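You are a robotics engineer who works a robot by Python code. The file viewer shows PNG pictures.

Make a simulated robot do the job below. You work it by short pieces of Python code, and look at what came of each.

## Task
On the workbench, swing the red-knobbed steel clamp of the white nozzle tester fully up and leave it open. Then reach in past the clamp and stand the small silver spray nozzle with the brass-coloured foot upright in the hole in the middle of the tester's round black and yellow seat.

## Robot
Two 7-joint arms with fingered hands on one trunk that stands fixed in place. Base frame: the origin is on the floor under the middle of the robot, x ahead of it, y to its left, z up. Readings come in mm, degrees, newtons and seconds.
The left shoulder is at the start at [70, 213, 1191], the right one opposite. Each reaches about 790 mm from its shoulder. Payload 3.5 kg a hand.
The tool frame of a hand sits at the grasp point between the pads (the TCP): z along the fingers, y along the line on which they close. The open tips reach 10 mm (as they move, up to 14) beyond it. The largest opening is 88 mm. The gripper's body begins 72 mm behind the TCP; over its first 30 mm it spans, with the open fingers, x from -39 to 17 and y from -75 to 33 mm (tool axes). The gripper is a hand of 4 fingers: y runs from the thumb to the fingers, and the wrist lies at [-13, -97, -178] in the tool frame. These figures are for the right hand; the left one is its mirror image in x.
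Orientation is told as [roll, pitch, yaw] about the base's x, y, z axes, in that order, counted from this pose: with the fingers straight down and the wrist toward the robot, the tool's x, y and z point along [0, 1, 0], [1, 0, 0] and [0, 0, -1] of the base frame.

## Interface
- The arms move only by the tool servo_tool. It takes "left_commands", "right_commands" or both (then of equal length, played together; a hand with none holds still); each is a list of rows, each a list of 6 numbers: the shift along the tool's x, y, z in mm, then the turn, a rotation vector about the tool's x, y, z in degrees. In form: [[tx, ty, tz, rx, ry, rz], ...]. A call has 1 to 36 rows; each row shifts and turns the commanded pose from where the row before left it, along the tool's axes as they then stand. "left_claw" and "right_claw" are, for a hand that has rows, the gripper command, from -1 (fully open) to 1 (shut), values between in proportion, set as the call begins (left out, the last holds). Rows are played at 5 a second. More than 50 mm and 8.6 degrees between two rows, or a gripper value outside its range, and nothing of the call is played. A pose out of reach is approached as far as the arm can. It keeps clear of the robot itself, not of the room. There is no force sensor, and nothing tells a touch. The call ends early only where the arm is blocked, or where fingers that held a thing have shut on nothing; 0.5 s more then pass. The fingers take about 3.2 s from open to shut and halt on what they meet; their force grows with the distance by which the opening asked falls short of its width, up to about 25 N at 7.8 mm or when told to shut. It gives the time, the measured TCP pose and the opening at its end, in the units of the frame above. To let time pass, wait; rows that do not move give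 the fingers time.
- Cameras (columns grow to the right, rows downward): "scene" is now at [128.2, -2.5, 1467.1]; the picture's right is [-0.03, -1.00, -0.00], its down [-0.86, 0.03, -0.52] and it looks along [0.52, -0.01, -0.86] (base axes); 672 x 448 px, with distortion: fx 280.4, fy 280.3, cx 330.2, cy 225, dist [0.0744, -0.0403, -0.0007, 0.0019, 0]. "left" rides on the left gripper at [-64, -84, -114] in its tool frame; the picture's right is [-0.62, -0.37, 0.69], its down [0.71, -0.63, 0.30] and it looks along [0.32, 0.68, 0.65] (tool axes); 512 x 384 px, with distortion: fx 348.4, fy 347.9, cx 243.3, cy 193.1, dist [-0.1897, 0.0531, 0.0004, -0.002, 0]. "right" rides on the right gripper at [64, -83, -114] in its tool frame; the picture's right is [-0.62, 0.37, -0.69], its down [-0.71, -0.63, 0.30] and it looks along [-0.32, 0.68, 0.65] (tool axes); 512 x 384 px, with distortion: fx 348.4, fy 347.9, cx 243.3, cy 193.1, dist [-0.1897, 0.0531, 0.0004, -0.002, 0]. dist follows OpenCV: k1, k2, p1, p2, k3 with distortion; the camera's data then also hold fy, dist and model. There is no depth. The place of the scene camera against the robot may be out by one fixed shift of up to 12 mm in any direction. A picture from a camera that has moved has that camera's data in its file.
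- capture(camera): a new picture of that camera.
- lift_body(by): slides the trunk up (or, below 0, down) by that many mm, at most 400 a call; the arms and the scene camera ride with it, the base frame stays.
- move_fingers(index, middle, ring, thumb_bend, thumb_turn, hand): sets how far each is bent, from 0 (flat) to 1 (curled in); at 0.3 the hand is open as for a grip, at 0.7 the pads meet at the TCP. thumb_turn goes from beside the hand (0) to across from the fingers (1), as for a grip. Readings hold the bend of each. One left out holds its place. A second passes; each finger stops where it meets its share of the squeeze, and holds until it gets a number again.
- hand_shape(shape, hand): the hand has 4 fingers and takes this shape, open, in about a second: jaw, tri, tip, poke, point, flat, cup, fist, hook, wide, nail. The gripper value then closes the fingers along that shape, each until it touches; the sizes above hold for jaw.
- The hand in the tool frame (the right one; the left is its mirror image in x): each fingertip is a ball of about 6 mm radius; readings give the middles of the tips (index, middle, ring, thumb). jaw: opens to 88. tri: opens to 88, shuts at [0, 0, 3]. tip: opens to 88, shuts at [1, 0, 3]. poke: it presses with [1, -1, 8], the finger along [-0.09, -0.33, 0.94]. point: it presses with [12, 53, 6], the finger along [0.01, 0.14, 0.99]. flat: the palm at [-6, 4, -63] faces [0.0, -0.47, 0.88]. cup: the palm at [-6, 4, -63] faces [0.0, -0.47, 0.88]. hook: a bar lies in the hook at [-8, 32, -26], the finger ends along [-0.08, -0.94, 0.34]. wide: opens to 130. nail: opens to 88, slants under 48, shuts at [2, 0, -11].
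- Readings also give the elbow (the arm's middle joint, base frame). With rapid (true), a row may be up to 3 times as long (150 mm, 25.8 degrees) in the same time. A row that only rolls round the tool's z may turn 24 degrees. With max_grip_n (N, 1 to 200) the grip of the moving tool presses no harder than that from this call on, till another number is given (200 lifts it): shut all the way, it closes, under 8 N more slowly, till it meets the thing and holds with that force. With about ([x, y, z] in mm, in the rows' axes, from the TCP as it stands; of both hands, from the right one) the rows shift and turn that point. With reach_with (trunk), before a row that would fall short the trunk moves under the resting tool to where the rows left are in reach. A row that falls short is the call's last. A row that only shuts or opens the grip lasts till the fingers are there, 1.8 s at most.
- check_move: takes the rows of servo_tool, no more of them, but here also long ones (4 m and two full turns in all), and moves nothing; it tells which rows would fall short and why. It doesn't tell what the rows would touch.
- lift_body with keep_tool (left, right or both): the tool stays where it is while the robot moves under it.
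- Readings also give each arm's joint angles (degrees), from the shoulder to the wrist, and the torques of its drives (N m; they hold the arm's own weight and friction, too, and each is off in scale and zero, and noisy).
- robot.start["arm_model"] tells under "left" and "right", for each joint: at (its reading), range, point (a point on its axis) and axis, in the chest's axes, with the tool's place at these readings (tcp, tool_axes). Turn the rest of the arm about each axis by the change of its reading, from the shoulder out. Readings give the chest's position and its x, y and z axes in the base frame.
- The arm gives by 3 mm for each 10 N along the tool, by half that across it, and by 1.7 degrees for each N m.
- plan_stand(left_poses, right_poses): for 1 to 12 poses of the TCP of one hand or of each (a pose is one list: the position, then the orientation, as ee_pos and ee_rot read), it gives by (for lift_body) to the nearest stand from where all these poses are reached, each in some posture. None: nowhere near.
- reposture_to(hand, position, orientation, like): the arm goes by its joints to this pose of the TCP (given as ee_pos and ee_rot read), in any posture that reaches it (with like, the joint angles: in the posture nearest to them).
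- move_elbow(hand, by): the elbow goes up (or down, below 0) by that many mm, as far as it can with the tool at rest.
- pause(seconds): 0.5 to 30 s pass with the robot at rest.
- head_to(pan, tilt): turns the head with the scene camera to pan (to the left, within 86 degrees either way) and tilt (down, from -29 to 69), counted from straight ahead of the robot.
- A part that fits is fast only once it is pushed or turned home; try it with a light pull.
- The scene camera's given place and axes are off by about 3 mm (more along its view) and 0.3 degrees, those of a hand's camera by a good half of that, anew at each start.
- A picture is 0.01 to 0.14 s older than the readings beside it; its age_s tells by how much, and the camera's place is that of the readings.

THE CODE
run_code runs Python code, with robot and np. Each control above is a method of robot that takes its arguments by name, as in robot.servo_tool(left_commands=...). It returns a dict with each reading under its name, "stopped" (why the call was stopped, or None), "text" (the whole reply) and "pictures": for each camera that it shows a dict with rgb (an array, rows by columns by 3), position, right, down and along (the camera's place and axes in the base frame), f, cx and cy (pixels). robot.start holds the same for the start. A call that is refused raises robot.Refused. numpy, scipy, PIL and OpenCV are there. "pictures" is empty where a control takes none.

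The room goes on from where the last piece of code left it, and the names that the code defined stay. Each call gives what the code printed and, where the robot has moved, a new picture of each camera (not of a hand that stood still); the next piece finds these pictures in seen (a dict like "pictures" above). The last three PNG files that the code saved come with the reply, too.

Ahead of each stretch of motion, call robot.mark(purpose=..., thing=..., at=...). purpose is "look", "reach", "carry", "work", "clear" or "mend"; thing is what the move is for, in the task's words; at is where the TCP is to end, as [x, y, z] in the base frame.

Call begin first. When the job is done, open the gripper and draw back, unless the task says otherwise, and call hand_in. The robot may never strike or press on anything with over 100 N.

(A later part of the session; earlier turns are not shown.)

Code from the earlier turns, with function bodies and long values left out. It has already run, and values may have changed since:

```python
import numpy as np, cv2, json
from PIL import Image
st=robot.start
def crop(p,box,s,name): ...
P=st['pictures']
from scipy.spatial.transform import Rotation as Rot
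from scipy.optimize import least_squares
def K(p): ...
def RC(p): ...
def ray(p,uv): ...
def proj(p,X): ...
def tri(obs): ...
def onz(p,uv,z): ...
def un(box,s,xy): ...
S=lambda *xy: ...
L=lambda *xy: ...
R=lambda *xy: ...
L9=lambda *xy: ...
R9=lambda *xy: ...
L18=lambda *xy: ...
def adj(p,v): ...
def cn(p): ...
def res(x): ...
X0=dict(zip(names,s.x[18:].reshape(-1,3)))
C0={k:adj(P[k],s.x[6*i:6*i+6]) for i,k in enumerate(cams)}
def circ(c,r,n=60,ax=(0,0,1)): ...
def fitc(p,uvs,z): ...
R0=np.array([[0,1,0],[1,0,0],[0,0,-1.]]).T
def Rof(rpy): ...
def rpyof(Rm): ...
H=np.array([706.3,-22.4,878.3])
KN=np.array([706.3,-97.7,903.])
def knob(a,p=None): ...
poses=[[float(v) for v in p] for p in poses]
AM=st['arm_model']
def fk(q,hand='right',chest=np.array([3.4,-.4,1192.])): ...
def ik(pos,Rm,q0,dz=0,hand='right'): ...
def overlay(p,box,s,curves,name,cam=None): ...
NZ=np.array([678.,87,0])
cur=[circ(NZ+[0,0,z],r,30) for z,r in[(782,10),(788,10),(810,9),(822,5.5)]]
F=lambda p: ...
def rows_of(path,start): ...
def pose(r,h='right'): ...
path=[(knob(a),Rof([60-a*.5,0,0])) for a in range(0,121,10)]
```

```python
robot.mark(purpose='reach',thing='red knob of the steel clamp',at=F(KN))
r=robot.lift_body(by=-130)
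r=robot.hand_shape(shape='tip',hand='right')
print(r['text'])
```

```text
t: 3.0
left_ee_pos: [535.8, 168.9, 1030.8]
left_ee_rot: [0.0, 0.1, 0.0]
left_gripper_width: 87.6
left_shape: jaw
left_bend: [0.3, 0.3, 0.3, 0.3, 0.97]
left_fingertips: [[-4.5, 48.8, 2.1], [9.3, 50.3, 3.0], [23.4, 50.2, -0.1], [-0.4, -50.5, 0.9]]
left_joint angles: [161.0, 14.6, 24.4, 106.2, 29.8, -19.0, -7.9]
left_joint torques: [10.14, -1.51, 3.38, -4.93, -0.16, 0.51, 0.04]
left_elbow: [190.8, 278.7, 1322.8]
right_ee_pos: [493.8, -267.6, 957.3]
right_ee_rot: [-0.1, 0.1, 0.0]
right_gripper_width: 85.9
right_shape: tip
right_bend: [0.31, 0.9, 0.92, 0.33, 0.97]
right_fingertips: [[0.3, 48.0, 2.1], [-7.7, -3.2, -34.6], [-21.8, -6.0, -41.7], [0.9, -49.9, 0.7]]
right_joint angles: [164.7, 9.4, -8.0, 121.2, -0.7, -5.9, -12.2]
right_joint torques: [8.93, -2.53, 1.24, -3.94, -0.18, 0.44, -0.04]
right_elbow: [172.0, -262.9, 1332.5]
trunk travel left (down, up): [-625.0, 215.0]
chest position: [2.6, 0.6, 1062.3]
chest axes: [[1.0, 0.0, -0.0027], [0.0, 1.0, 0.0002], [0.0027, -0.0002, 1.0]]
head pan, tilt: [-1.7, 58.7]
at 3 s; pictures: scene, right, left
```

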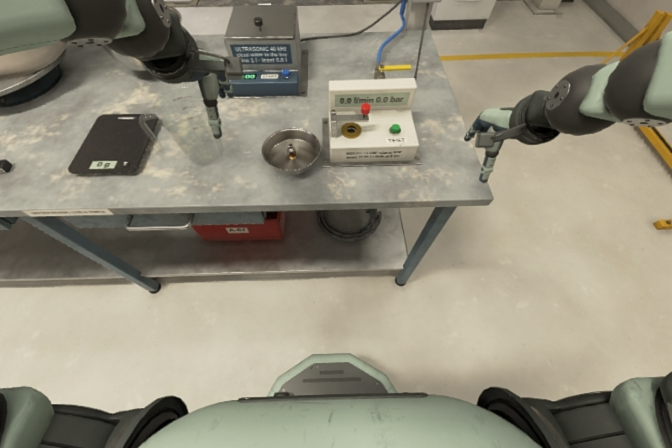

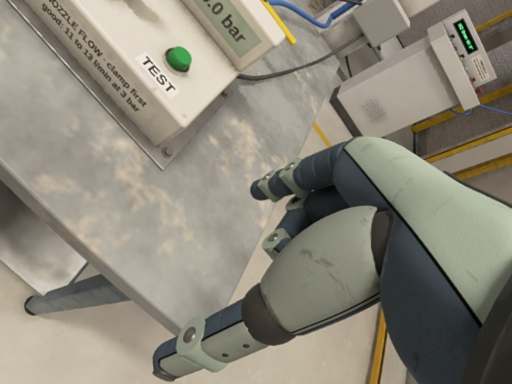

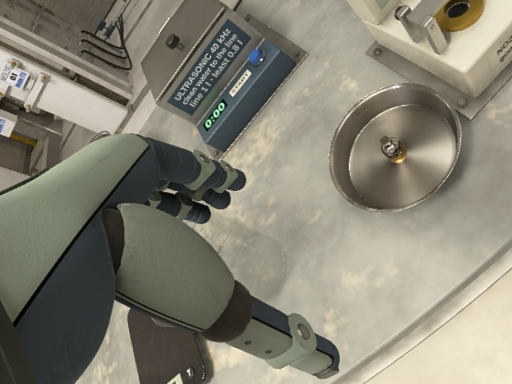

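```python
from scipy.spatial.transform import Slerp
from scipy.interpolate import CubicSpline
P1=dict(seen); r1=r
def claw(w): return float(1-2*w/88)
def timed(fn,vmax=35,wmax=7.0,nmin=3):
    u=np.linspace(0,1,201);Q=[fn(t) for t in u]
    d=[max(np.linalg.norm(b[0]-a[0])/vmax,np.degrees(Rot.from_matrix(a[1].T@b[1]).magnitude())/wmax,1e-9) for a,b in zip(Q,Q[1:])]
    s=np.r_[0,np.cumsum(d)];n=max(nmin,int(np.ceil(s[-1]+2)))
    w=np.minimum(1,np.minimum(np.arange(1,n+1),np.arange(n,0,-1))/3);c=np.cumsum(w)/w.sum()
    return [fn(float(np.interp(x*s[-1],s,u))) for x in c]
def bez(ps,Ra,Rb):
    sl=Slerp([0,1],Rot.from_matrix([Ra,Rb]))
    def fn(t):
        q=np.array(ps,float)
        while len(q)>1:q=q[:-1]*(1-t)+q[1:]*t
        return q[0],sl(min(t,1)).as_matrix()
    return fn
def brief(r,h='right'):
    print({k:r[k] for k in r if k in('t','stopped','chest position') or k.startswith(h)})
def play(path,w=None,**kw):
    global r
    if w is not None: kw['right_claw']=claw(w)
    r=robot.servo_tool(right_commands=rows_of(path,pose(r)),**kw);brief(r);return r
def chk(path): print(robot.check_move(right_commands=rows_of(path,pose(r)))['text'])
Rx=lambda a:Rot.from_euler('x',a,degrees=True).as_matrix()
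def kpose(a):
    Rm=Rx(-a)@Rof([68+0.3*a,0,-18]);return knob(a)-Rm@np.array([1,0,2.]),Rm
g,Rg=kpose(0);pre=g-35*Rg[:,2]
p0,Ra=pose(r)
path=timed(bez([p0,pre-50*Rg[:,2],pre],Ra,Rg));print(len(path),pre)
c=robot.check_move(right_commands=rows_of(path+[kpose(a) for a in range(0,121,10)],pose(r)));print(c['text'])
if 'fall short' not in c['text']:
    play(path,44)
```

```text
13 [ 695.58 -130.68  915.93]
every row is in reach
right fingertips at the last pose, as now bent (base frame): [[751.0, 43.0, 946.0], [692.0, 37.0, 969.0], [688.0, 26.0, 978.0], [657.0, 28.0, 921.0]]
{'stopped': None, 't': 6.7, 'right_ee_pos': [694.3, -129.7, 917.6], 'right_ee_rot': [67.9, -0.2, -17.9], 'right_gripper_width': 42.9, 'right_shape': 'tip', 'right_bend': [0.5, 0.93, 0.95, 0.5, 1.0], 'right_fingertips': [[0.0, 27.3, 1.2], [-6.5, -3.1, -39.5], [-20.8, -5.8, -45.4], [-0.1, -29.7, 3.3]], 'right_joint angles': [112.7, 28.7, 23.8, 78.7, -27.4, 7.4, 19.4], 'right_joint torques': [16.17, -1.18, 4.21, -2.55, -1.03, 0.46, -0.09], 'right_elbow': [325.9, -343.2, 1141.4], "right joints allow a turn about the tool's z of": [100.0, -50.0], 'chest position': [4.1, -0.4, 1061.7]}
at 7 s; pictures: scene, right
```

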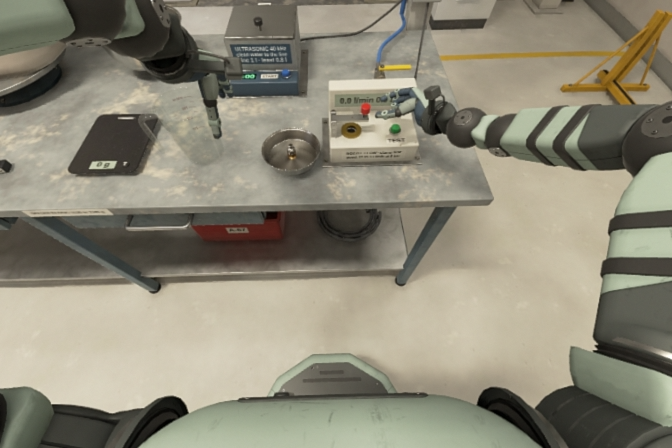

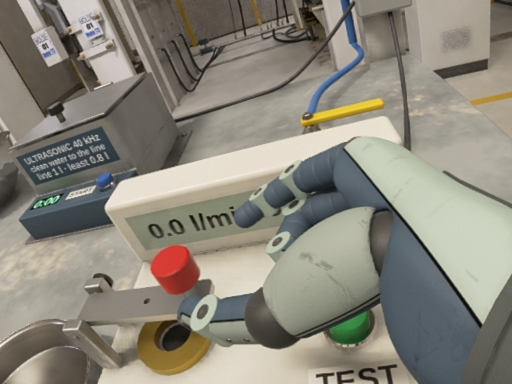

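```python
P2=dict(seen); r2=r
SE=np.array([706.4,-67.8,847.])
def tips(r):
    p,Rm=pose(r);return np.array(r['right_fingertips'])@Rm.T+p
cur=[circ(KN+[0,0,8],11),circ(KN-[0,0,8],11),circ(SE,12.7),circ(SE,25),np.array([X0['armhole'],X0['pin'],X0['postbot']]),tips(r)]
overlay(P2['right'],(50,190,290,384),5,cur,'a.png')
crop(P2['right'],(60,265,220,384),7,'b.png')
print({a:b for a,b in P2['right'].items() if a!='rgb'})
cur=[circ(NZ+[0,0,z],r_,30) for z,r_ in[(782,10),(788,10),(810,9),(822,5.5)]]
overlay(P1['left'],(374,130,414,170),22,cur,'c.png');
```

```text
{'position': array([ 589. , -182.7, 1019.7]), 'right': array([ 0.08, -0.95, -0.31]), 'down': array([-0.59,  0.21, -0.78]), 'along': array([ 0.8 ,  0.25, -0.54]), 'f': 348.4, 'cx': 243.3, 'cy': 193.1, 'fy': 347.9, 'dist': array([-0.19,  0.05,  0.  , -0.  ,  0.  ]), 'model': 'radial', 'age_s': 0.094}
at 7 s; pictures: a.png, b.png, c.png
```

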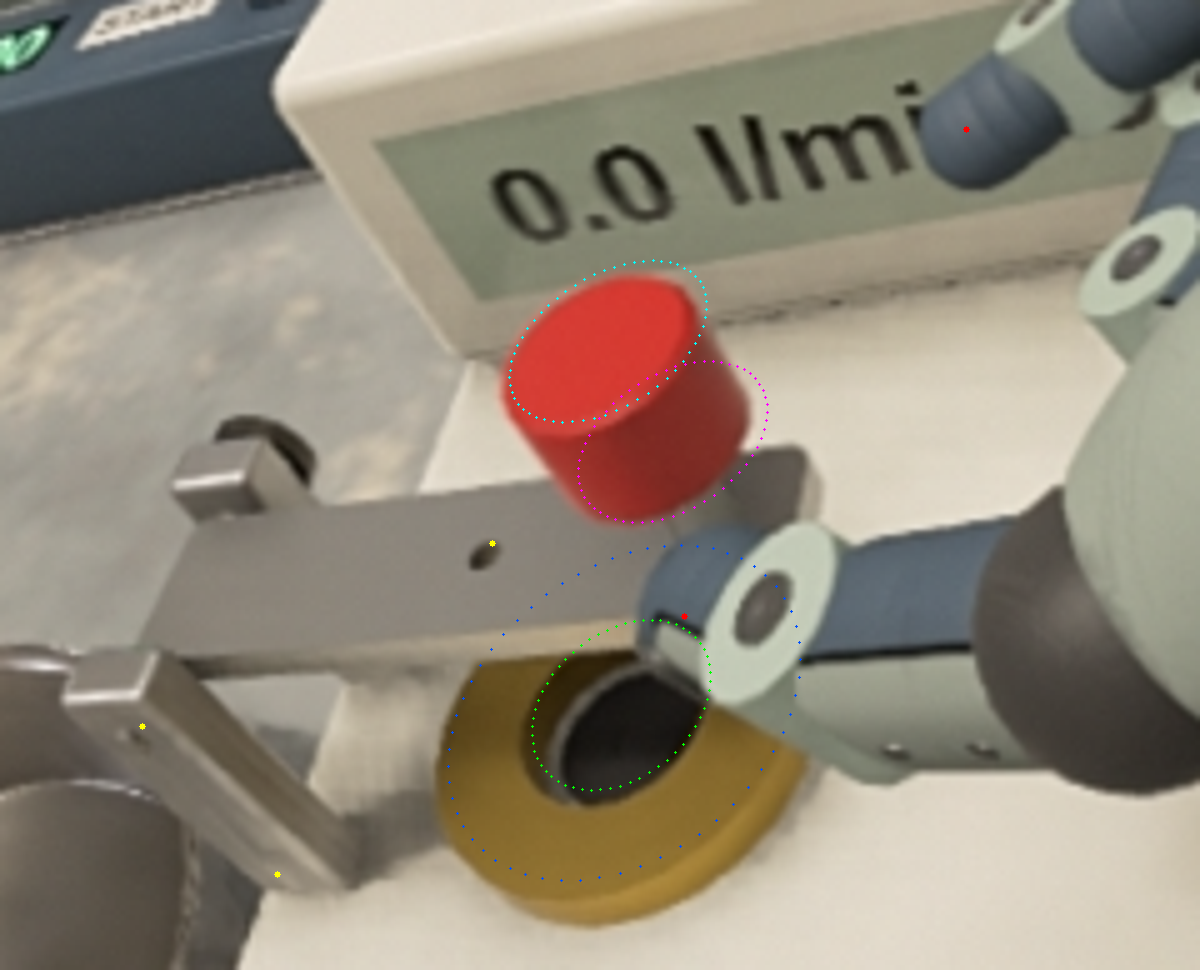

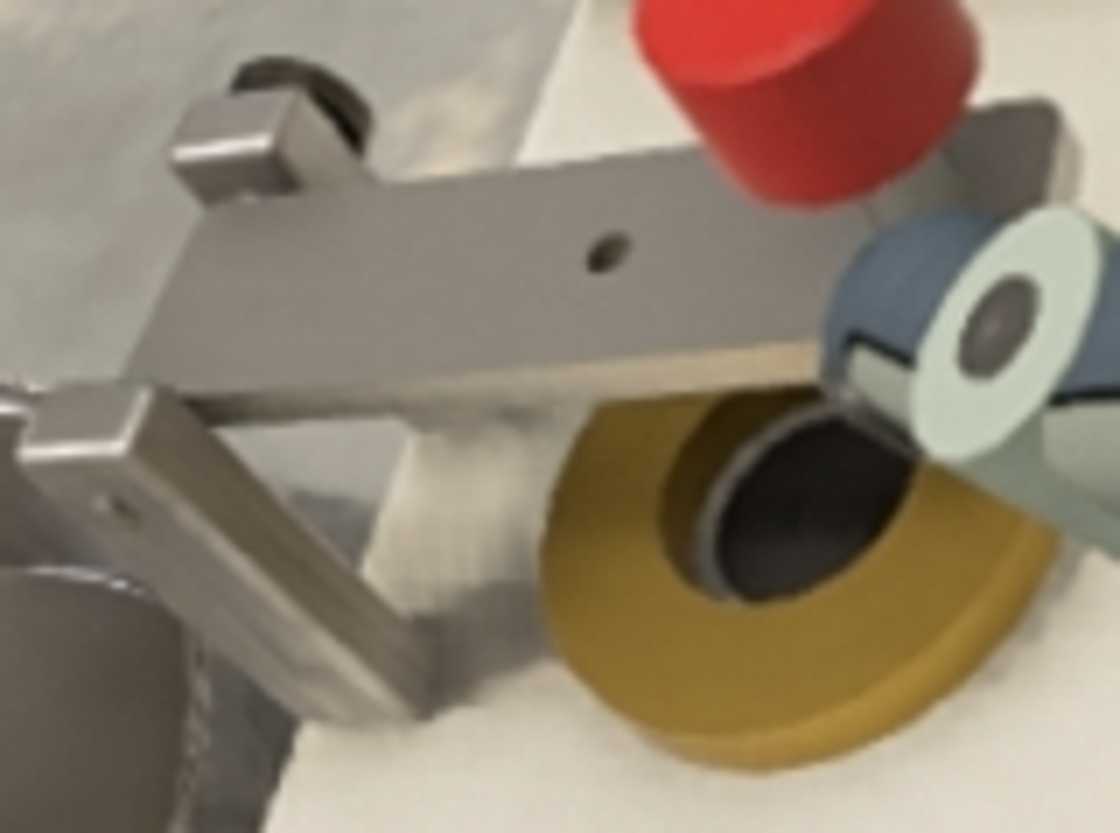

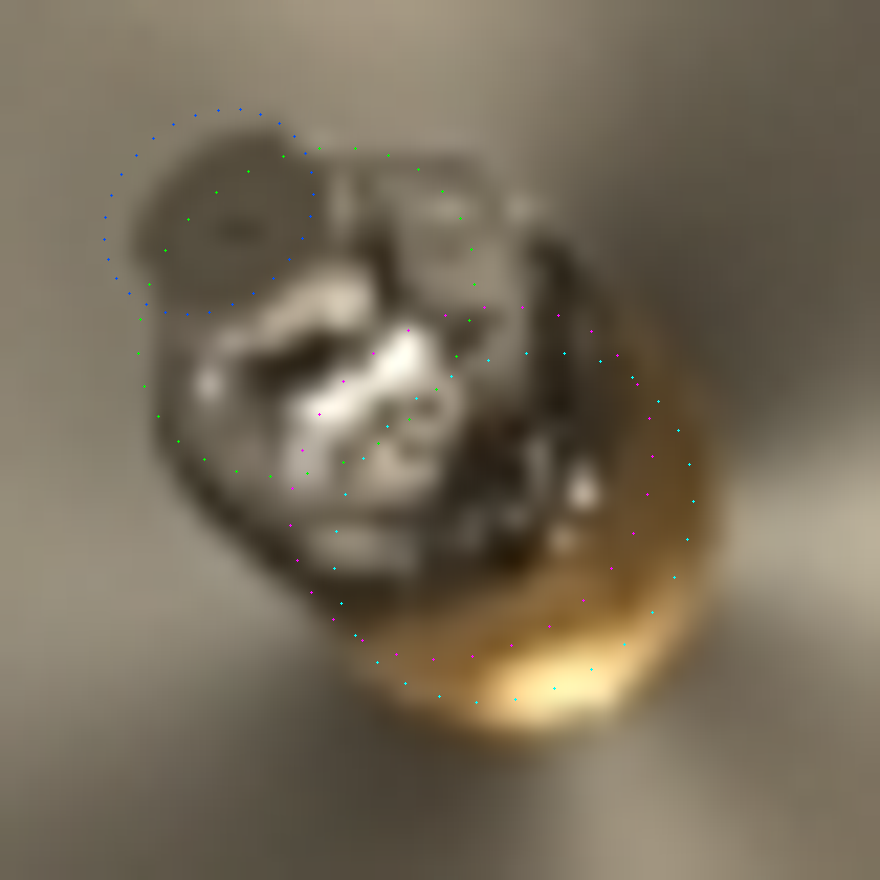

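```python
H=np.array([705.7,-21.6,877.8]); KN=np.array([705.7,-96.9,903.2])
g,Rg=kpose(0);p0,Ra=pose(r)
play(timed(bez([p0,g],Ra,Rg),vmax=18),36)
r=robot.servo_tool(right_commands=[[0]*6],right_claw=1,max_grip_n=12);brief(r);print(g,tips(r))
```

```text
{'stopped': None, 't': 8.4, 'right_ee_pos': [705.5, -99.9, 903.0], 'right_ee_rot': [68.4, 0.0, -17.9], 'right_gripper_width': 36.9, 'right_shape': 'tip', 'right_bend': [0.54, 0.93, 0.95, 0.53, 1.0], 'right_fingertips': [[0.2, 23.9, 3.5], [-6.5, -3.1, -39.5], [-20.8, -5.8, -45.4], [0.6, -23.9, 1.7]], 'right_joint angles': [108.6, 24.5, 26.3, 74.8, -26.3, 9.4, 21.1], 'right_joint torques': [16.03, -0.55, 4.18, -3.06, -1.17, 0.32, -0.06], 'right_elbow': [336.3, -322.8, 1121.7], "right joints allow a turn about the tool's z of": [90.0, -40.0], 'chest position': [4.1, -0.3, 1061.7]}
{'stopped': None, 't': 10.3, 'right_ee_pos': [705.4, -99.9, 902.9], 'right_ee_rot': [68.4, 0.0, -17.9], 'right_gripper_width': 18.9, 'right_shape': 'tip', 'right_bend': [0.64, 0.96, 0.98, 0.61, 1.0], 'right_fingertips': [[-0.1, 11.9, 2.9], [-7.3, -2.6, -44.3], [-21.3, -6.3, -49.2], [0.1, -15.5, 1.7]], 'right_joint angles': [108.6, 24.5, 26.3, 74.8, -26.4, 9.4, 21.1], 'right_joint torques': [16.28, -1.3, 4.44, -3.28, -1.08, 0.4, -0.04], 'right_elbow': [336.3, -322.8, 1121.7], "right joints allow a turn about the tool's z of": [90.0, -40.0], 'chest position': [4.1, -0.3, 1061.7]}
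[705.01 -99.02 903.02] [[ 717.54 -101.03  901.74]
 [ 689.44 -140.85  912.42]
 [ 682.93 -148.96  901.21]
 [ 691.15  -93.6   902.37]]
at 10 s; pictures: scene, right
```

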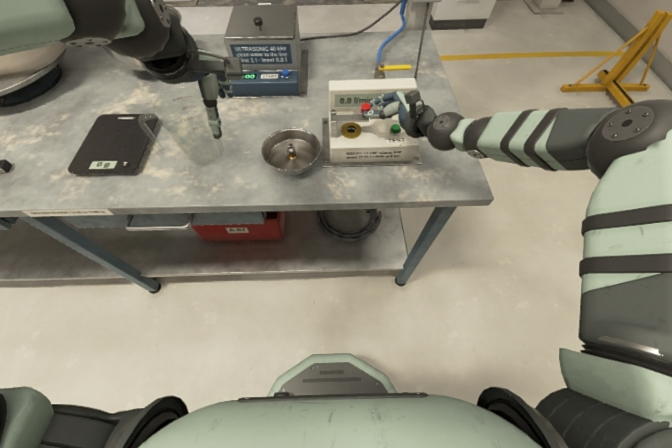

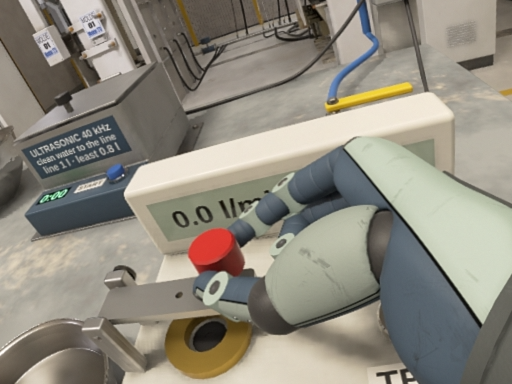

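```python
P3=dict(seen); r3=r
pg,Rg=pose(r); off=Rg.T@(KN-pg); print(off)
def kpose(a):
    Rm=Rx(-a)@Rg@Rot.from_euler('y',0.3*a,degrees=True).as_matrix();return knob(a)-Rm@off,Rm
print(rpyof(kpose(100)[1]))
robot.mark(purpose='work',thing='red-knobbed steel clamp',at=F(kpose(100)[0]))
play([kpose(a) for a in(2,6,12,19,26,33,40,47,54,61,68,75,81,85)])
Pl=robot.capture(camera='left')['pictures']['left'];Image.fromarray(Pl['rgb']).save('l.png')
```

```text
[ 1.36 -0.64  2.63]
[ -2.1  -17.62   3.21]
{'stopped': None, 't': 13.5, 'right_ee_pos': [703.9, -2.8, 959.8], 'right_ee_rot': [8.8, -17.6, -1.6], 'right_gripper_width': 17.6, 'right_shape': 'tip', 'right_bend': [0.64, 1.0, 1.0, 0.61, 1.0], 'right_fingertips': [[1.5, 13.2, 3.1], [-7.2, -1.6, -49.8], [-20.7, -3.1, -55.1], [0.1, -15.5, 1.7]], 'right_joint angles': [129.5, -13.7, 18.7, 68.7, 15.9, -3.9, 13.0], 'right_joint torques': [13.8, 2.97, 0.34, -4.41, 0.24, 0.4, 0.01], 'right_elbow': [307.1, -133.3, 1221.3], "right joints allow a turn about the tool's z of": [20.0, -70.0], 'chest position': [2.9, 1.5, 1061.3]}
at 14 s; pictures: scene, right, l.png
```

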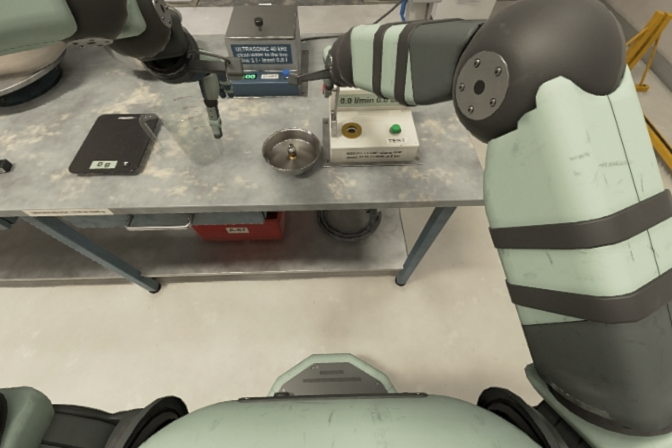

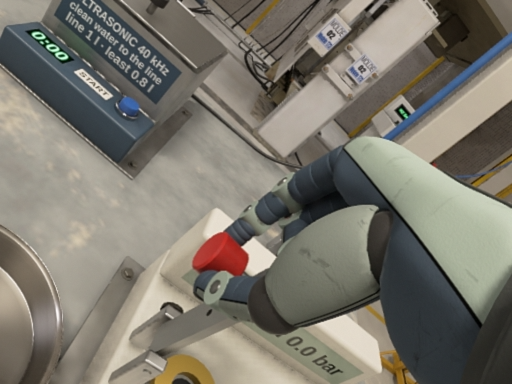

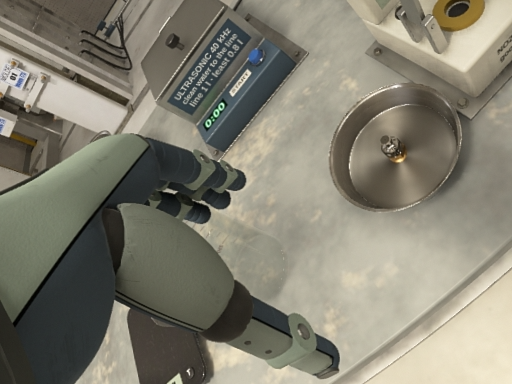

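```python
P4=dict(seen); r4=r
def clampcurves(a):
    c=[circ(KN+[0,0,7],11),circ(KN-[0,0,7],11)]
    e=[]
    for dx in(-12,12):
        for dz in(-3,3): e.append(np.linspace(H+[dx,0,dz],H+[dx,-85,dz],30))
    c.append(np.vstack(e));c.append(np.array([H+[0,-45,3],H+[-20.5,0,0]]))
    return [knob(a,x) for x in c]
def redc(p,near):
    im=p['rgb'].astype(float);m=((im[...,0]>1.9*im[...,1])&(im[...,0]>1.9*im[...,2])&(im[...,0]>70)).astype(np.uint8)
    n,l,s,c=cv2.connectedComponentsWithStats(m);i=1+np.argmax(s[1:,4]);return c[i],s[i,4]
def cang(p):
    c,ar=redc(p,None);best=[]
    for a in np.arange(-5,140,.25):
        uv=proj(p,np.vstack(clampcurves(a)[:2])).astype(np.float32);M=cv2.moments(cv2.convexHull(uv))
        best.append((np.hypot(M['m10']/M['m00']-c[0],M['m01']/M['m00']-c[1]),a,M['m00'],ar))
    return np.round(min(best),1),c
print(cang(P2['right']),cang(P3['right']),cang(P4['right']),kpose(85)[0])
overlay(P4['right'],(90,210,290,384),5,clampcurves(85)+[circ(SE,12.7),circ(SE,25)],'a.png');
```

```text
(array([   1.3,    0.2, 1788.8, 1664. ]), array([174.37, 269.14])) (array([   3.5,    2.8, 2446.6, 1776. ]), array([215.03, 251.31])) (array([   7.5,   84. , 2113.6, 1607. ]), array([221.14, 255.17])) [705.53  -4.62 957.49]
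at 14 s; pictures: a.png
```

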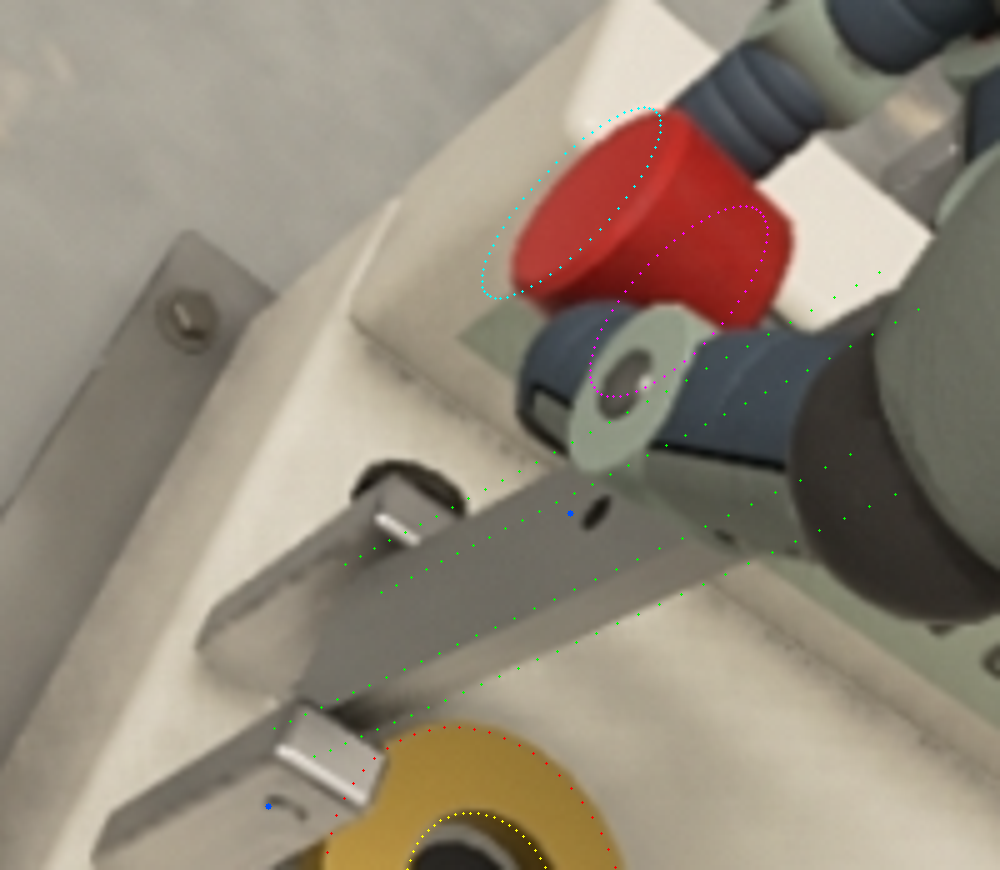

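```python
acur=85;cprev=redc(P4['right'],None)[0];tq=np.array(r['right_joint torques']);log=[]
for a in(92,97,102,107,112):
    r=robot.servo_tool(right_commands=rows_of([kpose((a+acur)/2),kpose(a)],kpose(acur)));acur=a
    p=r['pictures'].get('right') or robot.capture(camera='right')['pictures']['right']
    c=redc(p,None)[0];log.append((a,r,p))
    t=np.array(r['right_joint torques'])
    print(a,cang(p),pose(r)[0]-kpose(a)[0],r['right_gripper_width'],r['right_fingertips'][0],r['right_fingertips'][3],t,r['stopped'])
    if r['stopped'] or np.linalg.norm(c-cprev)>3.5 or abs(t[1]-tq[1])>3.5: break
    cprev=c;tq=t
overlay(p,(90,210,290,384),5,clampcurves(acur)+[circ(SE,12.7),circ(SE,25)],'a.png');
```

```text
92 (array([   9.8,   91.5, 2042.6, 1572. ]), array([221.06, 254.79])) [-0.55  2.13  3.23] 17.5 [1.5, 13.2, 3.1] [0.1, -15.5, 1.7] [13.81  4.27  0.29 -3.82  0.35  0.4   0.03] None
97 (array([   6.1,   97.2, 2031.9, 1538. ]), array([221.54, 255.04])) [0.04 2.79 2.56] 17.6 [1.5, 13.2, 3.1] [0.1, -15.5, 1.7] [14.27  4.14  0.1  -4.33  0.47  0.64  0.05] None
102 (array([   7.7,  102.2, 2010.4, 1483. ]), array([221.81, 255.04])) [-0.77  3.11  2.75] 17.6 [1.5, 13.2, 3.1] [0.1, -15.5, 1.7] [13.73  4.35  0.   -4.75  0.23  0.48 -0.02] None
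107 (array([   7.9,  104. , 2019.1, 1462. ]), array([222.88, 255.53])) [-0.59 -0.17  3.47] 17.6 [0.5, 13.1, 2.4] [0.1, -15.5, 1.7] [12.71  2.96  1.08 -4.31 -0.25  0.46  0.02] None
112 (array([  10.3,  104.2, 2082.5, 1480. ]), array([225.08, 257.36])) [ 0.2  -4.6   6.59] 17.9 [0.5, 13.1, 2.4] [-1.2, -16.0, 1.8] [11.22 -1.26  3.54  0.07 -1.8  -0.74  0.21] None
at 19 s; pictures: scene, right, a.png
```

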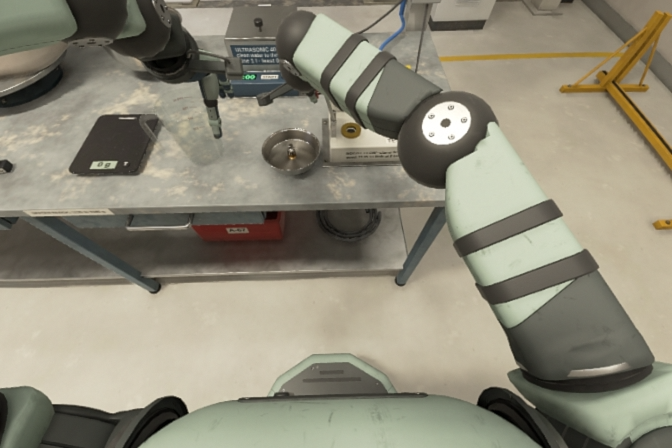

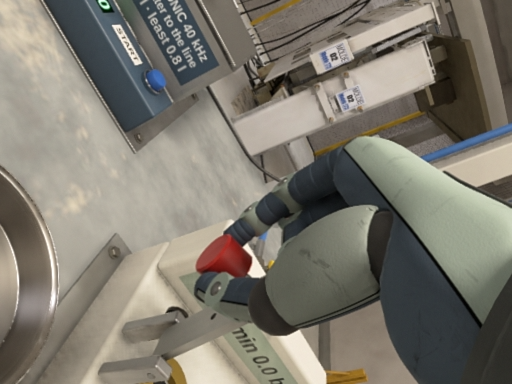

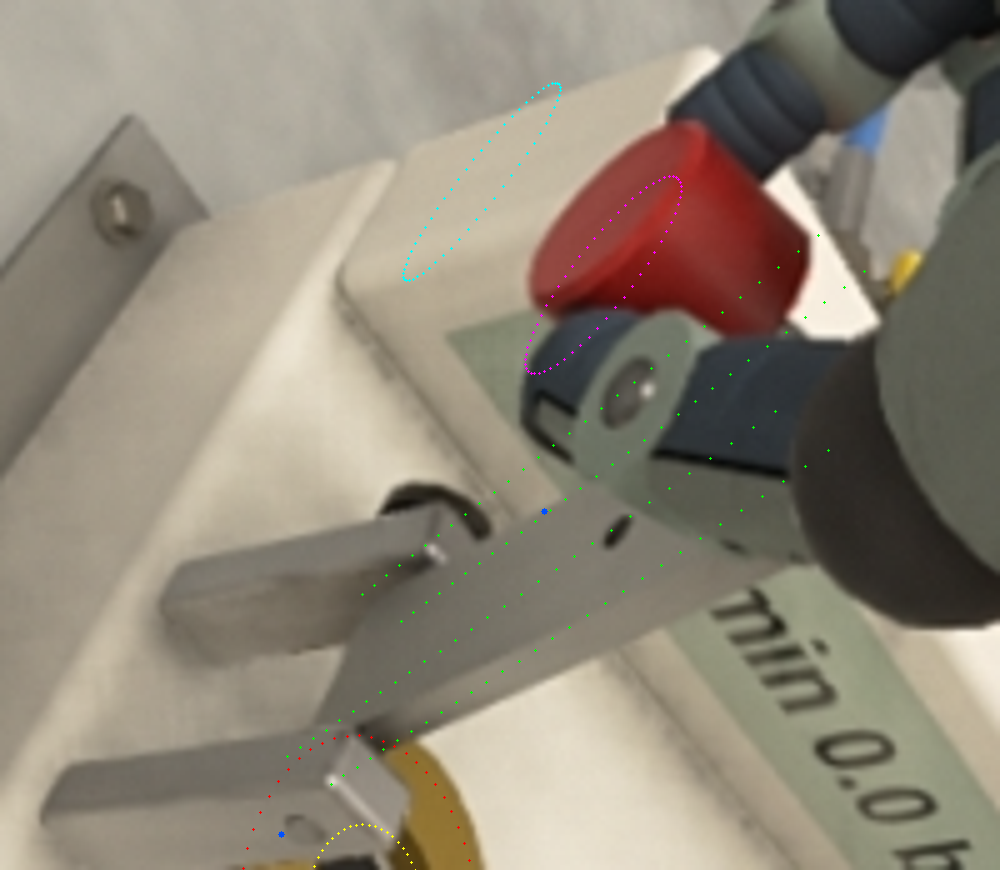

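```python
P5=dict(seen)
pl=P1['left']
for a,b in[((150,310),(160,440)),((330,160),(465,160)),((310,522),(420,518)),((520,240),(527,370))]:
    A=onz(pl,un((374,130),22,a),808);B=onz(pl,un((374,130),22,b),808);d=B-A;print(A,B,np.degrees(np.arctan2(d[1],d[0]))%60)
print(tri([(C0['left'],L18(332,295)[1]),(pl,un((374,130),22,(232,222))),(C0['scene'],S(217,446)[1])]))
def boxpts(lo,hi,n=6):
    return np.array(np.meshgrid(*[np.linspace(a,b,n) for a,b in zip(lo,hi)])).reshape(3,-1).T
clampP=np.vstack(clampcurves(105)[:3]+[boxpts([686,-29,840],[731,-15,886])])
leftP=np.vstack([boxpts([-20,-57,-109],[39,62,9],14)])@R0.T+[535.8,168.9,1030.8]
def dbox(Q,lo,hi): return np.linalg.norm(np.maximum(0,np.maximum(lo-Q,Q-hi)),axis=1).min()
def clear(path):
    for p,Rm in path:
        Q=(clampP-p)@Rm;Ql=(leftP-p)@Rm
        print(p.round(0),rpyof(Rm).round(0),'body',round(dbox(Q,[-39,-75,-110],[20,38,-60])),'fing',round(dbox(Q,[-33,-40,-60],[14,42,-24])),'tips',round(min(dbox(Q,[-17,20,-24],[12,40,10]),dbox(Q,[-9,-38,-24],[9,-20,10]))),'cam-clamp',round(np.linalg.norm(Q-[64,-83,-114],axis=1).min()),'cam-left',round(np.linalg.norm(Ql-[64,-83,-114],axis=1).min()))
pa,Ra=kpose(105)
pb=np.array([690,72,945.]);Rb=Rof([0,-11,24])
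pc=np.array([677.5,87,850.]);Rc=Rof([0,-7,27])
path1=timed(bez([pa,pa+[0,28,6],pb],Ra,Rb),vmax=25);path2=timed(bez([pb,[678,87,925],pc],Rb,Rc),vmax=25)
clear(path1+path2);chk(path1+path2+[(pc-[0,0,48],Rc)])
```

```text
[686.3   91.89 808.  ] [680.38  96.47 808.  ] 22.252040501606672
[684.47  80.26 808.  ] [678.45  75.97 808.  ] 35.49468646341916
[670.43  94.56 808.  ] [665.89  90.84 808.  ] 39.366527753942336
[672.8   77.29 808.  ] [667.27  81.95 808.  ] 19.844928954658002
(array([676.28,  86.89, 824.21]), [array([0.3, 0.4]), array([-0.9, -0.6]), array([0.1, 0.1])])
[705.  26. 948.] [ -5. -17.   6.] body 46 fing 10 tips 8 cam-clamp 146 cam-left 61
[705.  35. 949.] [ -5. -16.  10.] body 47 fing 11 tips 7 cam-clamp 151 cam-left 60
[702.  48. 949.] [ -3. -14.  14.] body 48 fing 15 tips 10 cam-clamp 157 cam-left 60
[697.  60. 948.] [ -2. -12.  19.] body 48 fing 18 tips 21 cam-clamp 163 cam-left 60
[692.  68. 946.] [ -1. -11.  22.] body 48 fing 18 tips 28 cam-clamp 166 cam-left 60
[690.  72. 945.] [ -0. -11.  24.] body 49 fing 18 tips 32 cam-clamp 168 cam-left 60
[687.  76. 938.] [ -0. -10.  24.] body 46 fing 16 tips 36 cam-clamp 168 cam-left 57
[683.  81. 923.] [ -0. -10.  25.] body 34 fing 18 tips 40 cam-clamp 165 cam-left 53
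[680.  85. 899.] [-0. -9. 26.] body 19 fing 23 tips 50 cam-clamp 159 cam-left 54
[678.  87. 875.] [-0. -8. 26.] body 19 fing 27 tips 61 cam-clamp 154 cam-left 66
[678.  87. 858.] [-0. -7. 27.] body 20 fing 34 tips 71 cam-clamp 151 cam-left 78
[678.  87. 850.] [ 0. -7. 27.] body 20 fing 39 tips 77 cam-clamp 150 cam-left 84
every row is in reach
right fingertips at the last pose, as now bent (base frame): [[688.0, 98.0, 794.0], [673.0, 82.0, 845.0], [678.0, 69.0, 850.0], [663.0, 84.0, 792.0]]
at 19 s; pictures: scene
```

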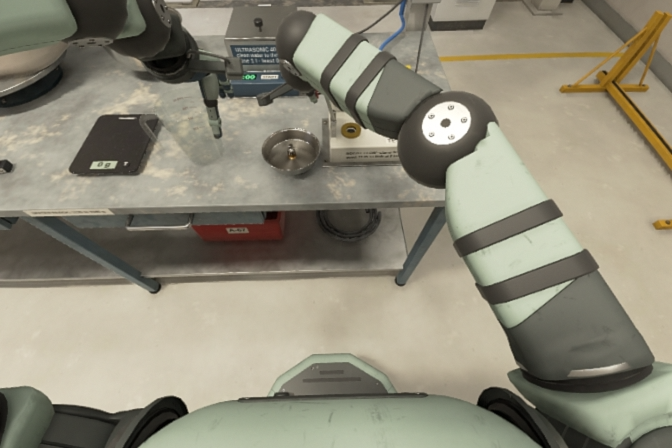

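```python
pb=np.array([688,80,945.]);Rb=Rof([0,-11,27])
pc=np.array([677,87,850.]);Rc=Rof([0,-6,28])
robot.mark(purpose='clear',thing='red knob of the steel clamp',at=F(pb))
r=robot.servo_tool(right_commands=[[0]*6],right_claw=claw(44));brief(r);print(pose(r)[0]-kpose(112)[0])
assert r['right_gripper_width']>36
pa,Ra=pose(r)
play(timed(bez([pa,pa+[0,24,6],pb],Ra,Rb),vmax=25))
P6={'right':robot.capture(camera='right')['pictures']['right']};r6=r
robot.mark(purpose='reach',thing='small silver spray nozzle',at=[677,87,804])
r=robot.hand_shape(shape='tri',hand='right');brief(r)
pa,Ra=pose(r)
play(timed(bez([pa,[677,88,920],pc],Ra,Rc),vmax=22),46)
```

```text
{'stopped': None, 't': 21.1, 'right_ee_pos': [707.3, 29.8, 941.1], 'right_ee_rot': [-11.2, -16.5, 6.7], 'right_gripper_width': 43.6, 'right_shape': 'tip', 'right_bend': [0.5, 0.93, 0.95, 0.5, 1.0], 'right_fingertips': [[-0.1, 27.8, 3.3], [-7.0, -2.8, -40.0], [-21.0, -6.0, -46.6], [-0.1, -28.2, 1.6]], 'right_joint angles': [107.1, -12.7, 67.8, 39.3, 56.8, 15.9, -45.2], 'right_joint torques': [16.61, 2.13, 3.33, -2.17, -0.66, 0.51, -0.02], 'right_elbow': [343.9, -120.0, 1134.2], "right joints allow a turn about the tool's z of": [10.0, -60.0], 'chest position': [4.3, 1.1, 1061.9]}
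[1.7  0.5  0.09]
{'stopped': None, 't': 22.8, 'right_ee_pos': [687.3, 79.5, 945.5], 'right_ee_rot': [0.1, -10.9, 27.1], 'right_gripper_width': 43.6, 'right_shape': 'tip', 'right_bend': [0.5, 0.93, 0.95, 0.5, 1.0], 'right_fingertips': [[-0.1, 27.8, 3.3], [-7.0, -2.8, -40.0], [-21.0, -6.0, -46.6], [-0.1, -28.2, 1.6]], 'right_joint angles': [107.2, -5.9, 71.9, 43.0, 44.7, -4.3, -58.4], 'right_joint torques': [17.2, 1.04, 3.88, -2.14, -0.98, 0.18, -0.07], 'right_elbow': [350.9, -157.3, 1142.3], "right joints allow a turn about the tool's z of": [20.0, -40.0], 'chest position': [4.3, 1.0, 1061.9]}
{'stopped': None, 't': 23.7, 'right_ee_pos': [687.3, 79.7, 945.5], 'right_ee_rot': [0.0, -10.9, 27.1], 'right_gripper_width': 81.0, 'right_shape': 'tri', 'right_bend': [0.32, 0.33, 0.95, 0.33, 0.98], 'right_fingertips': [[6.8, 47.0, 2.7], [-7.8, 45.6, 3.7], [-21.0, -6.0, -46.6], [0.1, -50.0, 0.7]], 'right_joint angles': [107.2, -6.0, 71.9, 42.9, 44.7, -4.3, -58.4], 'right_joint torques': [16.81, 1.48, 4.08, -2.01, -0.9, 0.27, -0.02], 'right_elbow': [350.9, -157.3, 1142.3], 'chest position': [4.3, 1.0, 1061.9]}
{'stopped': None, 't': 25.7, 'right_ee_pos': [677.3, 87.6, 849.1], 'right_ee_rot': [0.0, -5.8, 27.6], 'right_gripper_width': 45.4, 'right_shape': 'tri', 'right_bend': [0.49, 0.49, 0.95, 0.49, 1.0], 'right_fingertips': [[7.1, 28.4, 4.3], [-7.7, 29.3, 3.2], [-21.0, -6.0, -46.6], [0.6, -29.3, 3.0]], 'right_joint angles': [97.2, -10.2, 69.3, 37.1, 42.2, -3.2, -61.2], 'right_joint torques': [16.8, 0.12, 3.73, -1.45, -0.9, 0.3, 0.02], 'right_elbow': [354.4, -130.2, 1088.0], "right joints allow a turn about the tool's z of": [20.0, -30.0], 'chest position': [4.3, 1.0, 1061.6]}
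at 26 s; pictures: scene, right
```

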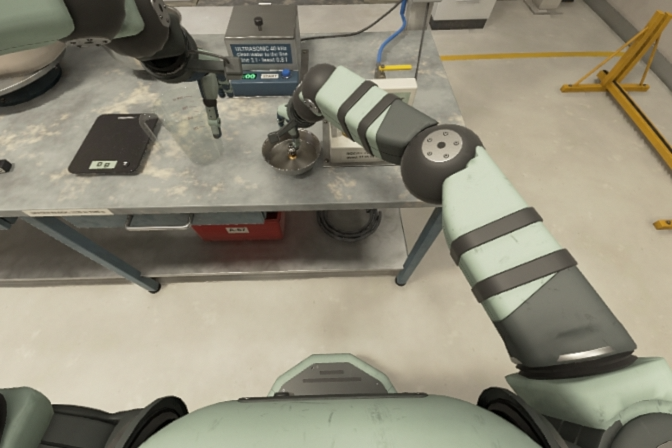

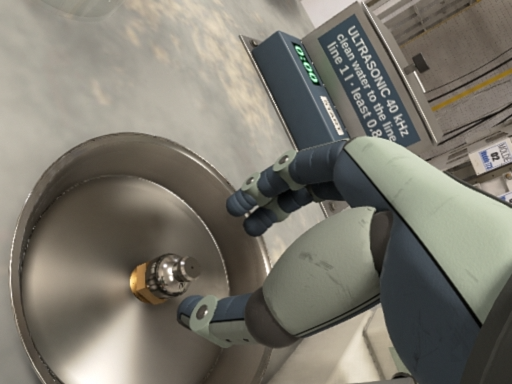

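```python
P7=dict(seen);r7=r
P7['left']=robot.capture(camera='left')['pictures']['left'];Image.fromarray(np.hstack([P7['left']['rgb'],P6['right']['rgb']])).save('l.png')
NZ=np.array([676.3,87,0])
cur=[circ(NZ+[0,0,z],r_,40) for z,r_ in[(782,11),(791,11),(808,10),(824,5)]]
overlay(P7['right'],(120,240,215,315),12,cur,'a.png');
```

```text
at 26 s; pictures: l.png, a.png
```

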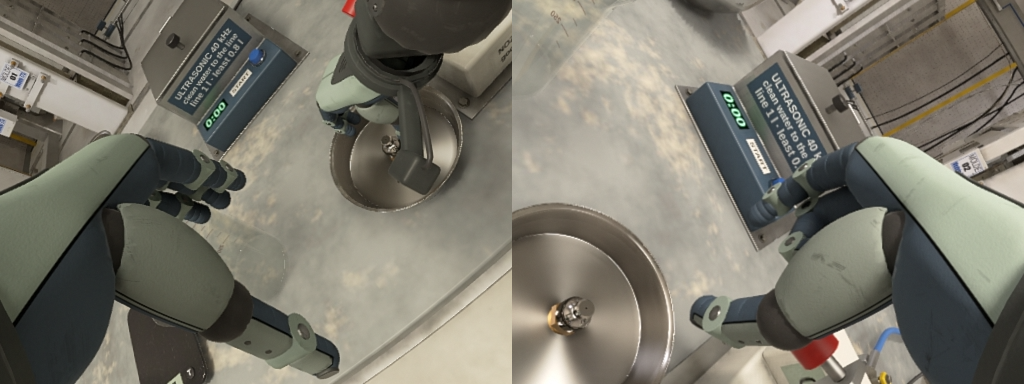

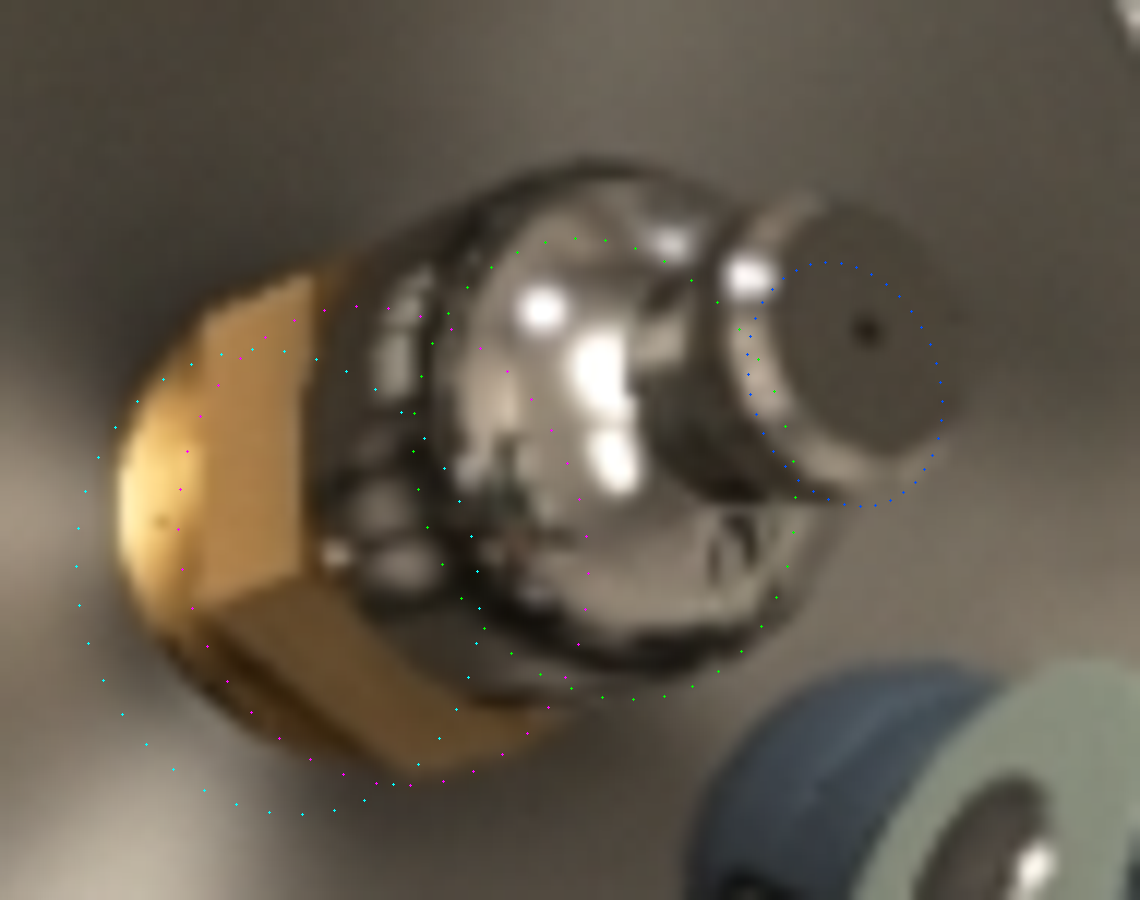

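```python
R12=lambda *xy:un((120,240),12,xy)
crop(P6['right'],(25,285,95,345),14,'b.png')
pr=P7['right']
print(pr['position'],P6['right']['position'])
T,e=tri([(pr,R12(867,331)),(P1['left'],un((374,130),22,(238,229))),(C0['left'],L18(332,295)[1])]);print(T,e)
print(proj(P6['right'],T), (proj(P6['right'],T)-[25,285]+.5)*14)
for zt in(820,822,824,826):
    c=onz(pr,R12(867,331),zt);out=[]
    for uvs in([(118,500),(160,360),(170,650),(260,725)],[(320,450),(350,600),(430,680),(510,710)],[(430,400),(460,270),(470,560),(620,675)],[(203,325),(195,608),(400,778)],[(312,275),(302,568)]):
        s=least_squares(lambda x:[np.linalg.norm(onz(pr,R12(*u),x[0])[:2]-c[:2])-x[1] for u in uvs],[800,11]);out.append(s.x.round(1))
    print(c,out, (proj(P6['right'],c)-[25,285]+.5)*14)
for z in(778,780,782,784):
    print(z,fitc(pr,[(22,270),(60,193),(110,176),(170,190),(215,240),(50,362)],z),fitc(P1['left'],[(353,165),(410,107),(459,143),(372,120)],z))
```

```text
[563.1 100.9 952.8] [ 565.    88.  1042.1]
[675.51  87.45 825.69] [array([-1. ,  3.3]), array([-1.6, -0.7]), array([0.1, 0.6])]
[[ 71.69 307.14]] [[660.71 316.93]]
[682.07  88.07 820.  ] [array([779.6,  11.7]), array([796.2,  12.2]), array([804.4,  11.6]), array([786.1,  13.4]), array([794.8,  13.2])] [[720.21 273.18]]
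[680.28  88.27 822.  ] [array([782.2,  11.5]), array([798.6,  12. ]), array([806.6,  11.4]), array([788.7,  13.2]), array([797.2,  13. ])] [[705.22 275.71]]
[678.49  88.46 824.  ] [array([784.8,  11.3]), array([800.9,  11.9]), array([808.9,  11.2]), array([791.2,  13. ]), array([799.6,  12.8])] [[689.91 278.3 ]]
[676.7   88.65 826.  ] [array([787.4,  11.1]), array([803.3,  11.7]), array([811.1,  11. ]), array([793.7,  12.8]), array([802. ,  12.6])] [[674.24 280.94]]
778 (array([682.27,  89.03,  68.47]), np.float64(0.6939130771436612)) (array([674.8 ,  84.19,  64.73]), np.float64(1.9956823018569363))
780 (array([680.91,  89.17,  67.69]), np.float64(0.6859735682518432)) (array([673.58,  84.3 ,  64.38]), np.float64(1.9848066489857705))
782 (array([679.54,  89.31,  66.91]), np.float64(0.6780340593600331)) (array([672.36,  84.41,  64.02]), np.float64(1.9739309961146234))
784 (array([678.18,  89.44,  66.12]), np.float64(0.6700945504682345)) (array([671.14,  84.52,  63.67]), np.float64(1.9630553432434756))
at 26 s; pictures: b.png
```

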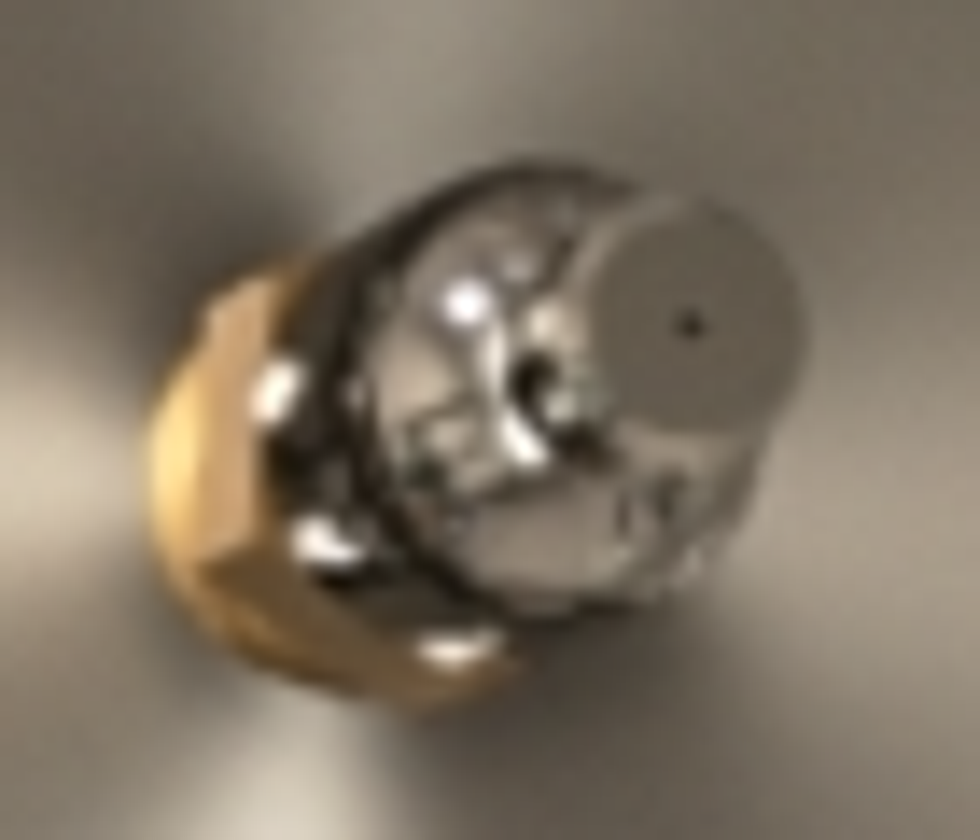

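```python
from scipy.ndimage import map_coordinates,gaussian_filter
def topview(p,c,z,half,s):
    n=int(2*half*s);g=(np.arange(n)+.5)/s-half
    Xg,Yg=np.meshgrid(c[0]-g,c[1]-g,indexing='ij')
    uv=proj(p,np.c_[Xg.ravel(),Yg.ravel(),np.full(n*n,z)]).reshape(n,n,2).astype(np.float32)
    return cv2.remap(np.ascontiguousarray(p['rgb']),uv[...,0],uv[...,1],cv2.INTER_CUBIC)
def polar(p,c,z,rs,n=360):
    th=np.radians(np.arange(n)*360/n);Rr,Th=np.meshgrid(rs,th,indexing='ij')
    uv=proj(p,np.c_[(c[0]+Rr*np.cos(Th)).ravel(),(c[1]+Rr*np.sin(Th)).ravel(),np.full(Rr.size,z)]).reshape(len(rs),n,2).astype(np.float32)
    return cv2.remap(np.ascontiguousarray(p['rgb']),uv[...,0],uv[...,1],cv2.INTER_CUBIC)
ims=[]
for p,c in[(C0['left'],(676.3,86.7)),(P1['left'],(674.5,86.5)),(P6['right'],(678,86.5)),(pr,(678.5,88.5))]:
    im=polar(p,c,784,np.arange(55,75,.1),1080);im[::50,::6]=(0,255,255);ims.append(im)
Image.fromarray(np.vstack(ims)).save('a.png')
for pit in(-3,-4,-5):
    chk([(np.array([677.5,88,806.]),Rof([0,pit,28])),(np.array([677.5,88,860.]),Rof([0,pit,28]))])
```

```text
every row is in reach
right fingertips at the last pose, as now bent (base frame): [[699.0, 107.0, 858.0], [705.0, 95.0, 859.0], [679.0, 65.0, 907.0], [651.0, 74.0, 856.0]]
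every row is in reach
right fingertips at the last pose, as now bent (base frame): [[699.0, 107.0, 858.0], [705.0, 95.0, 859.0], [678.0, 64.0, 907.0], [651.0, 74.0, 855.0]]
every row is in reach
right fingertips at the last pose, as now bent (base frame): [[699.0, 107.0, 859.0], [705.0, 95.0, 860.0], [677.0, 64.0, 907.0], [651.0, 74.0, 855.0]]
at 26 s; pictures: scene, a.png
```

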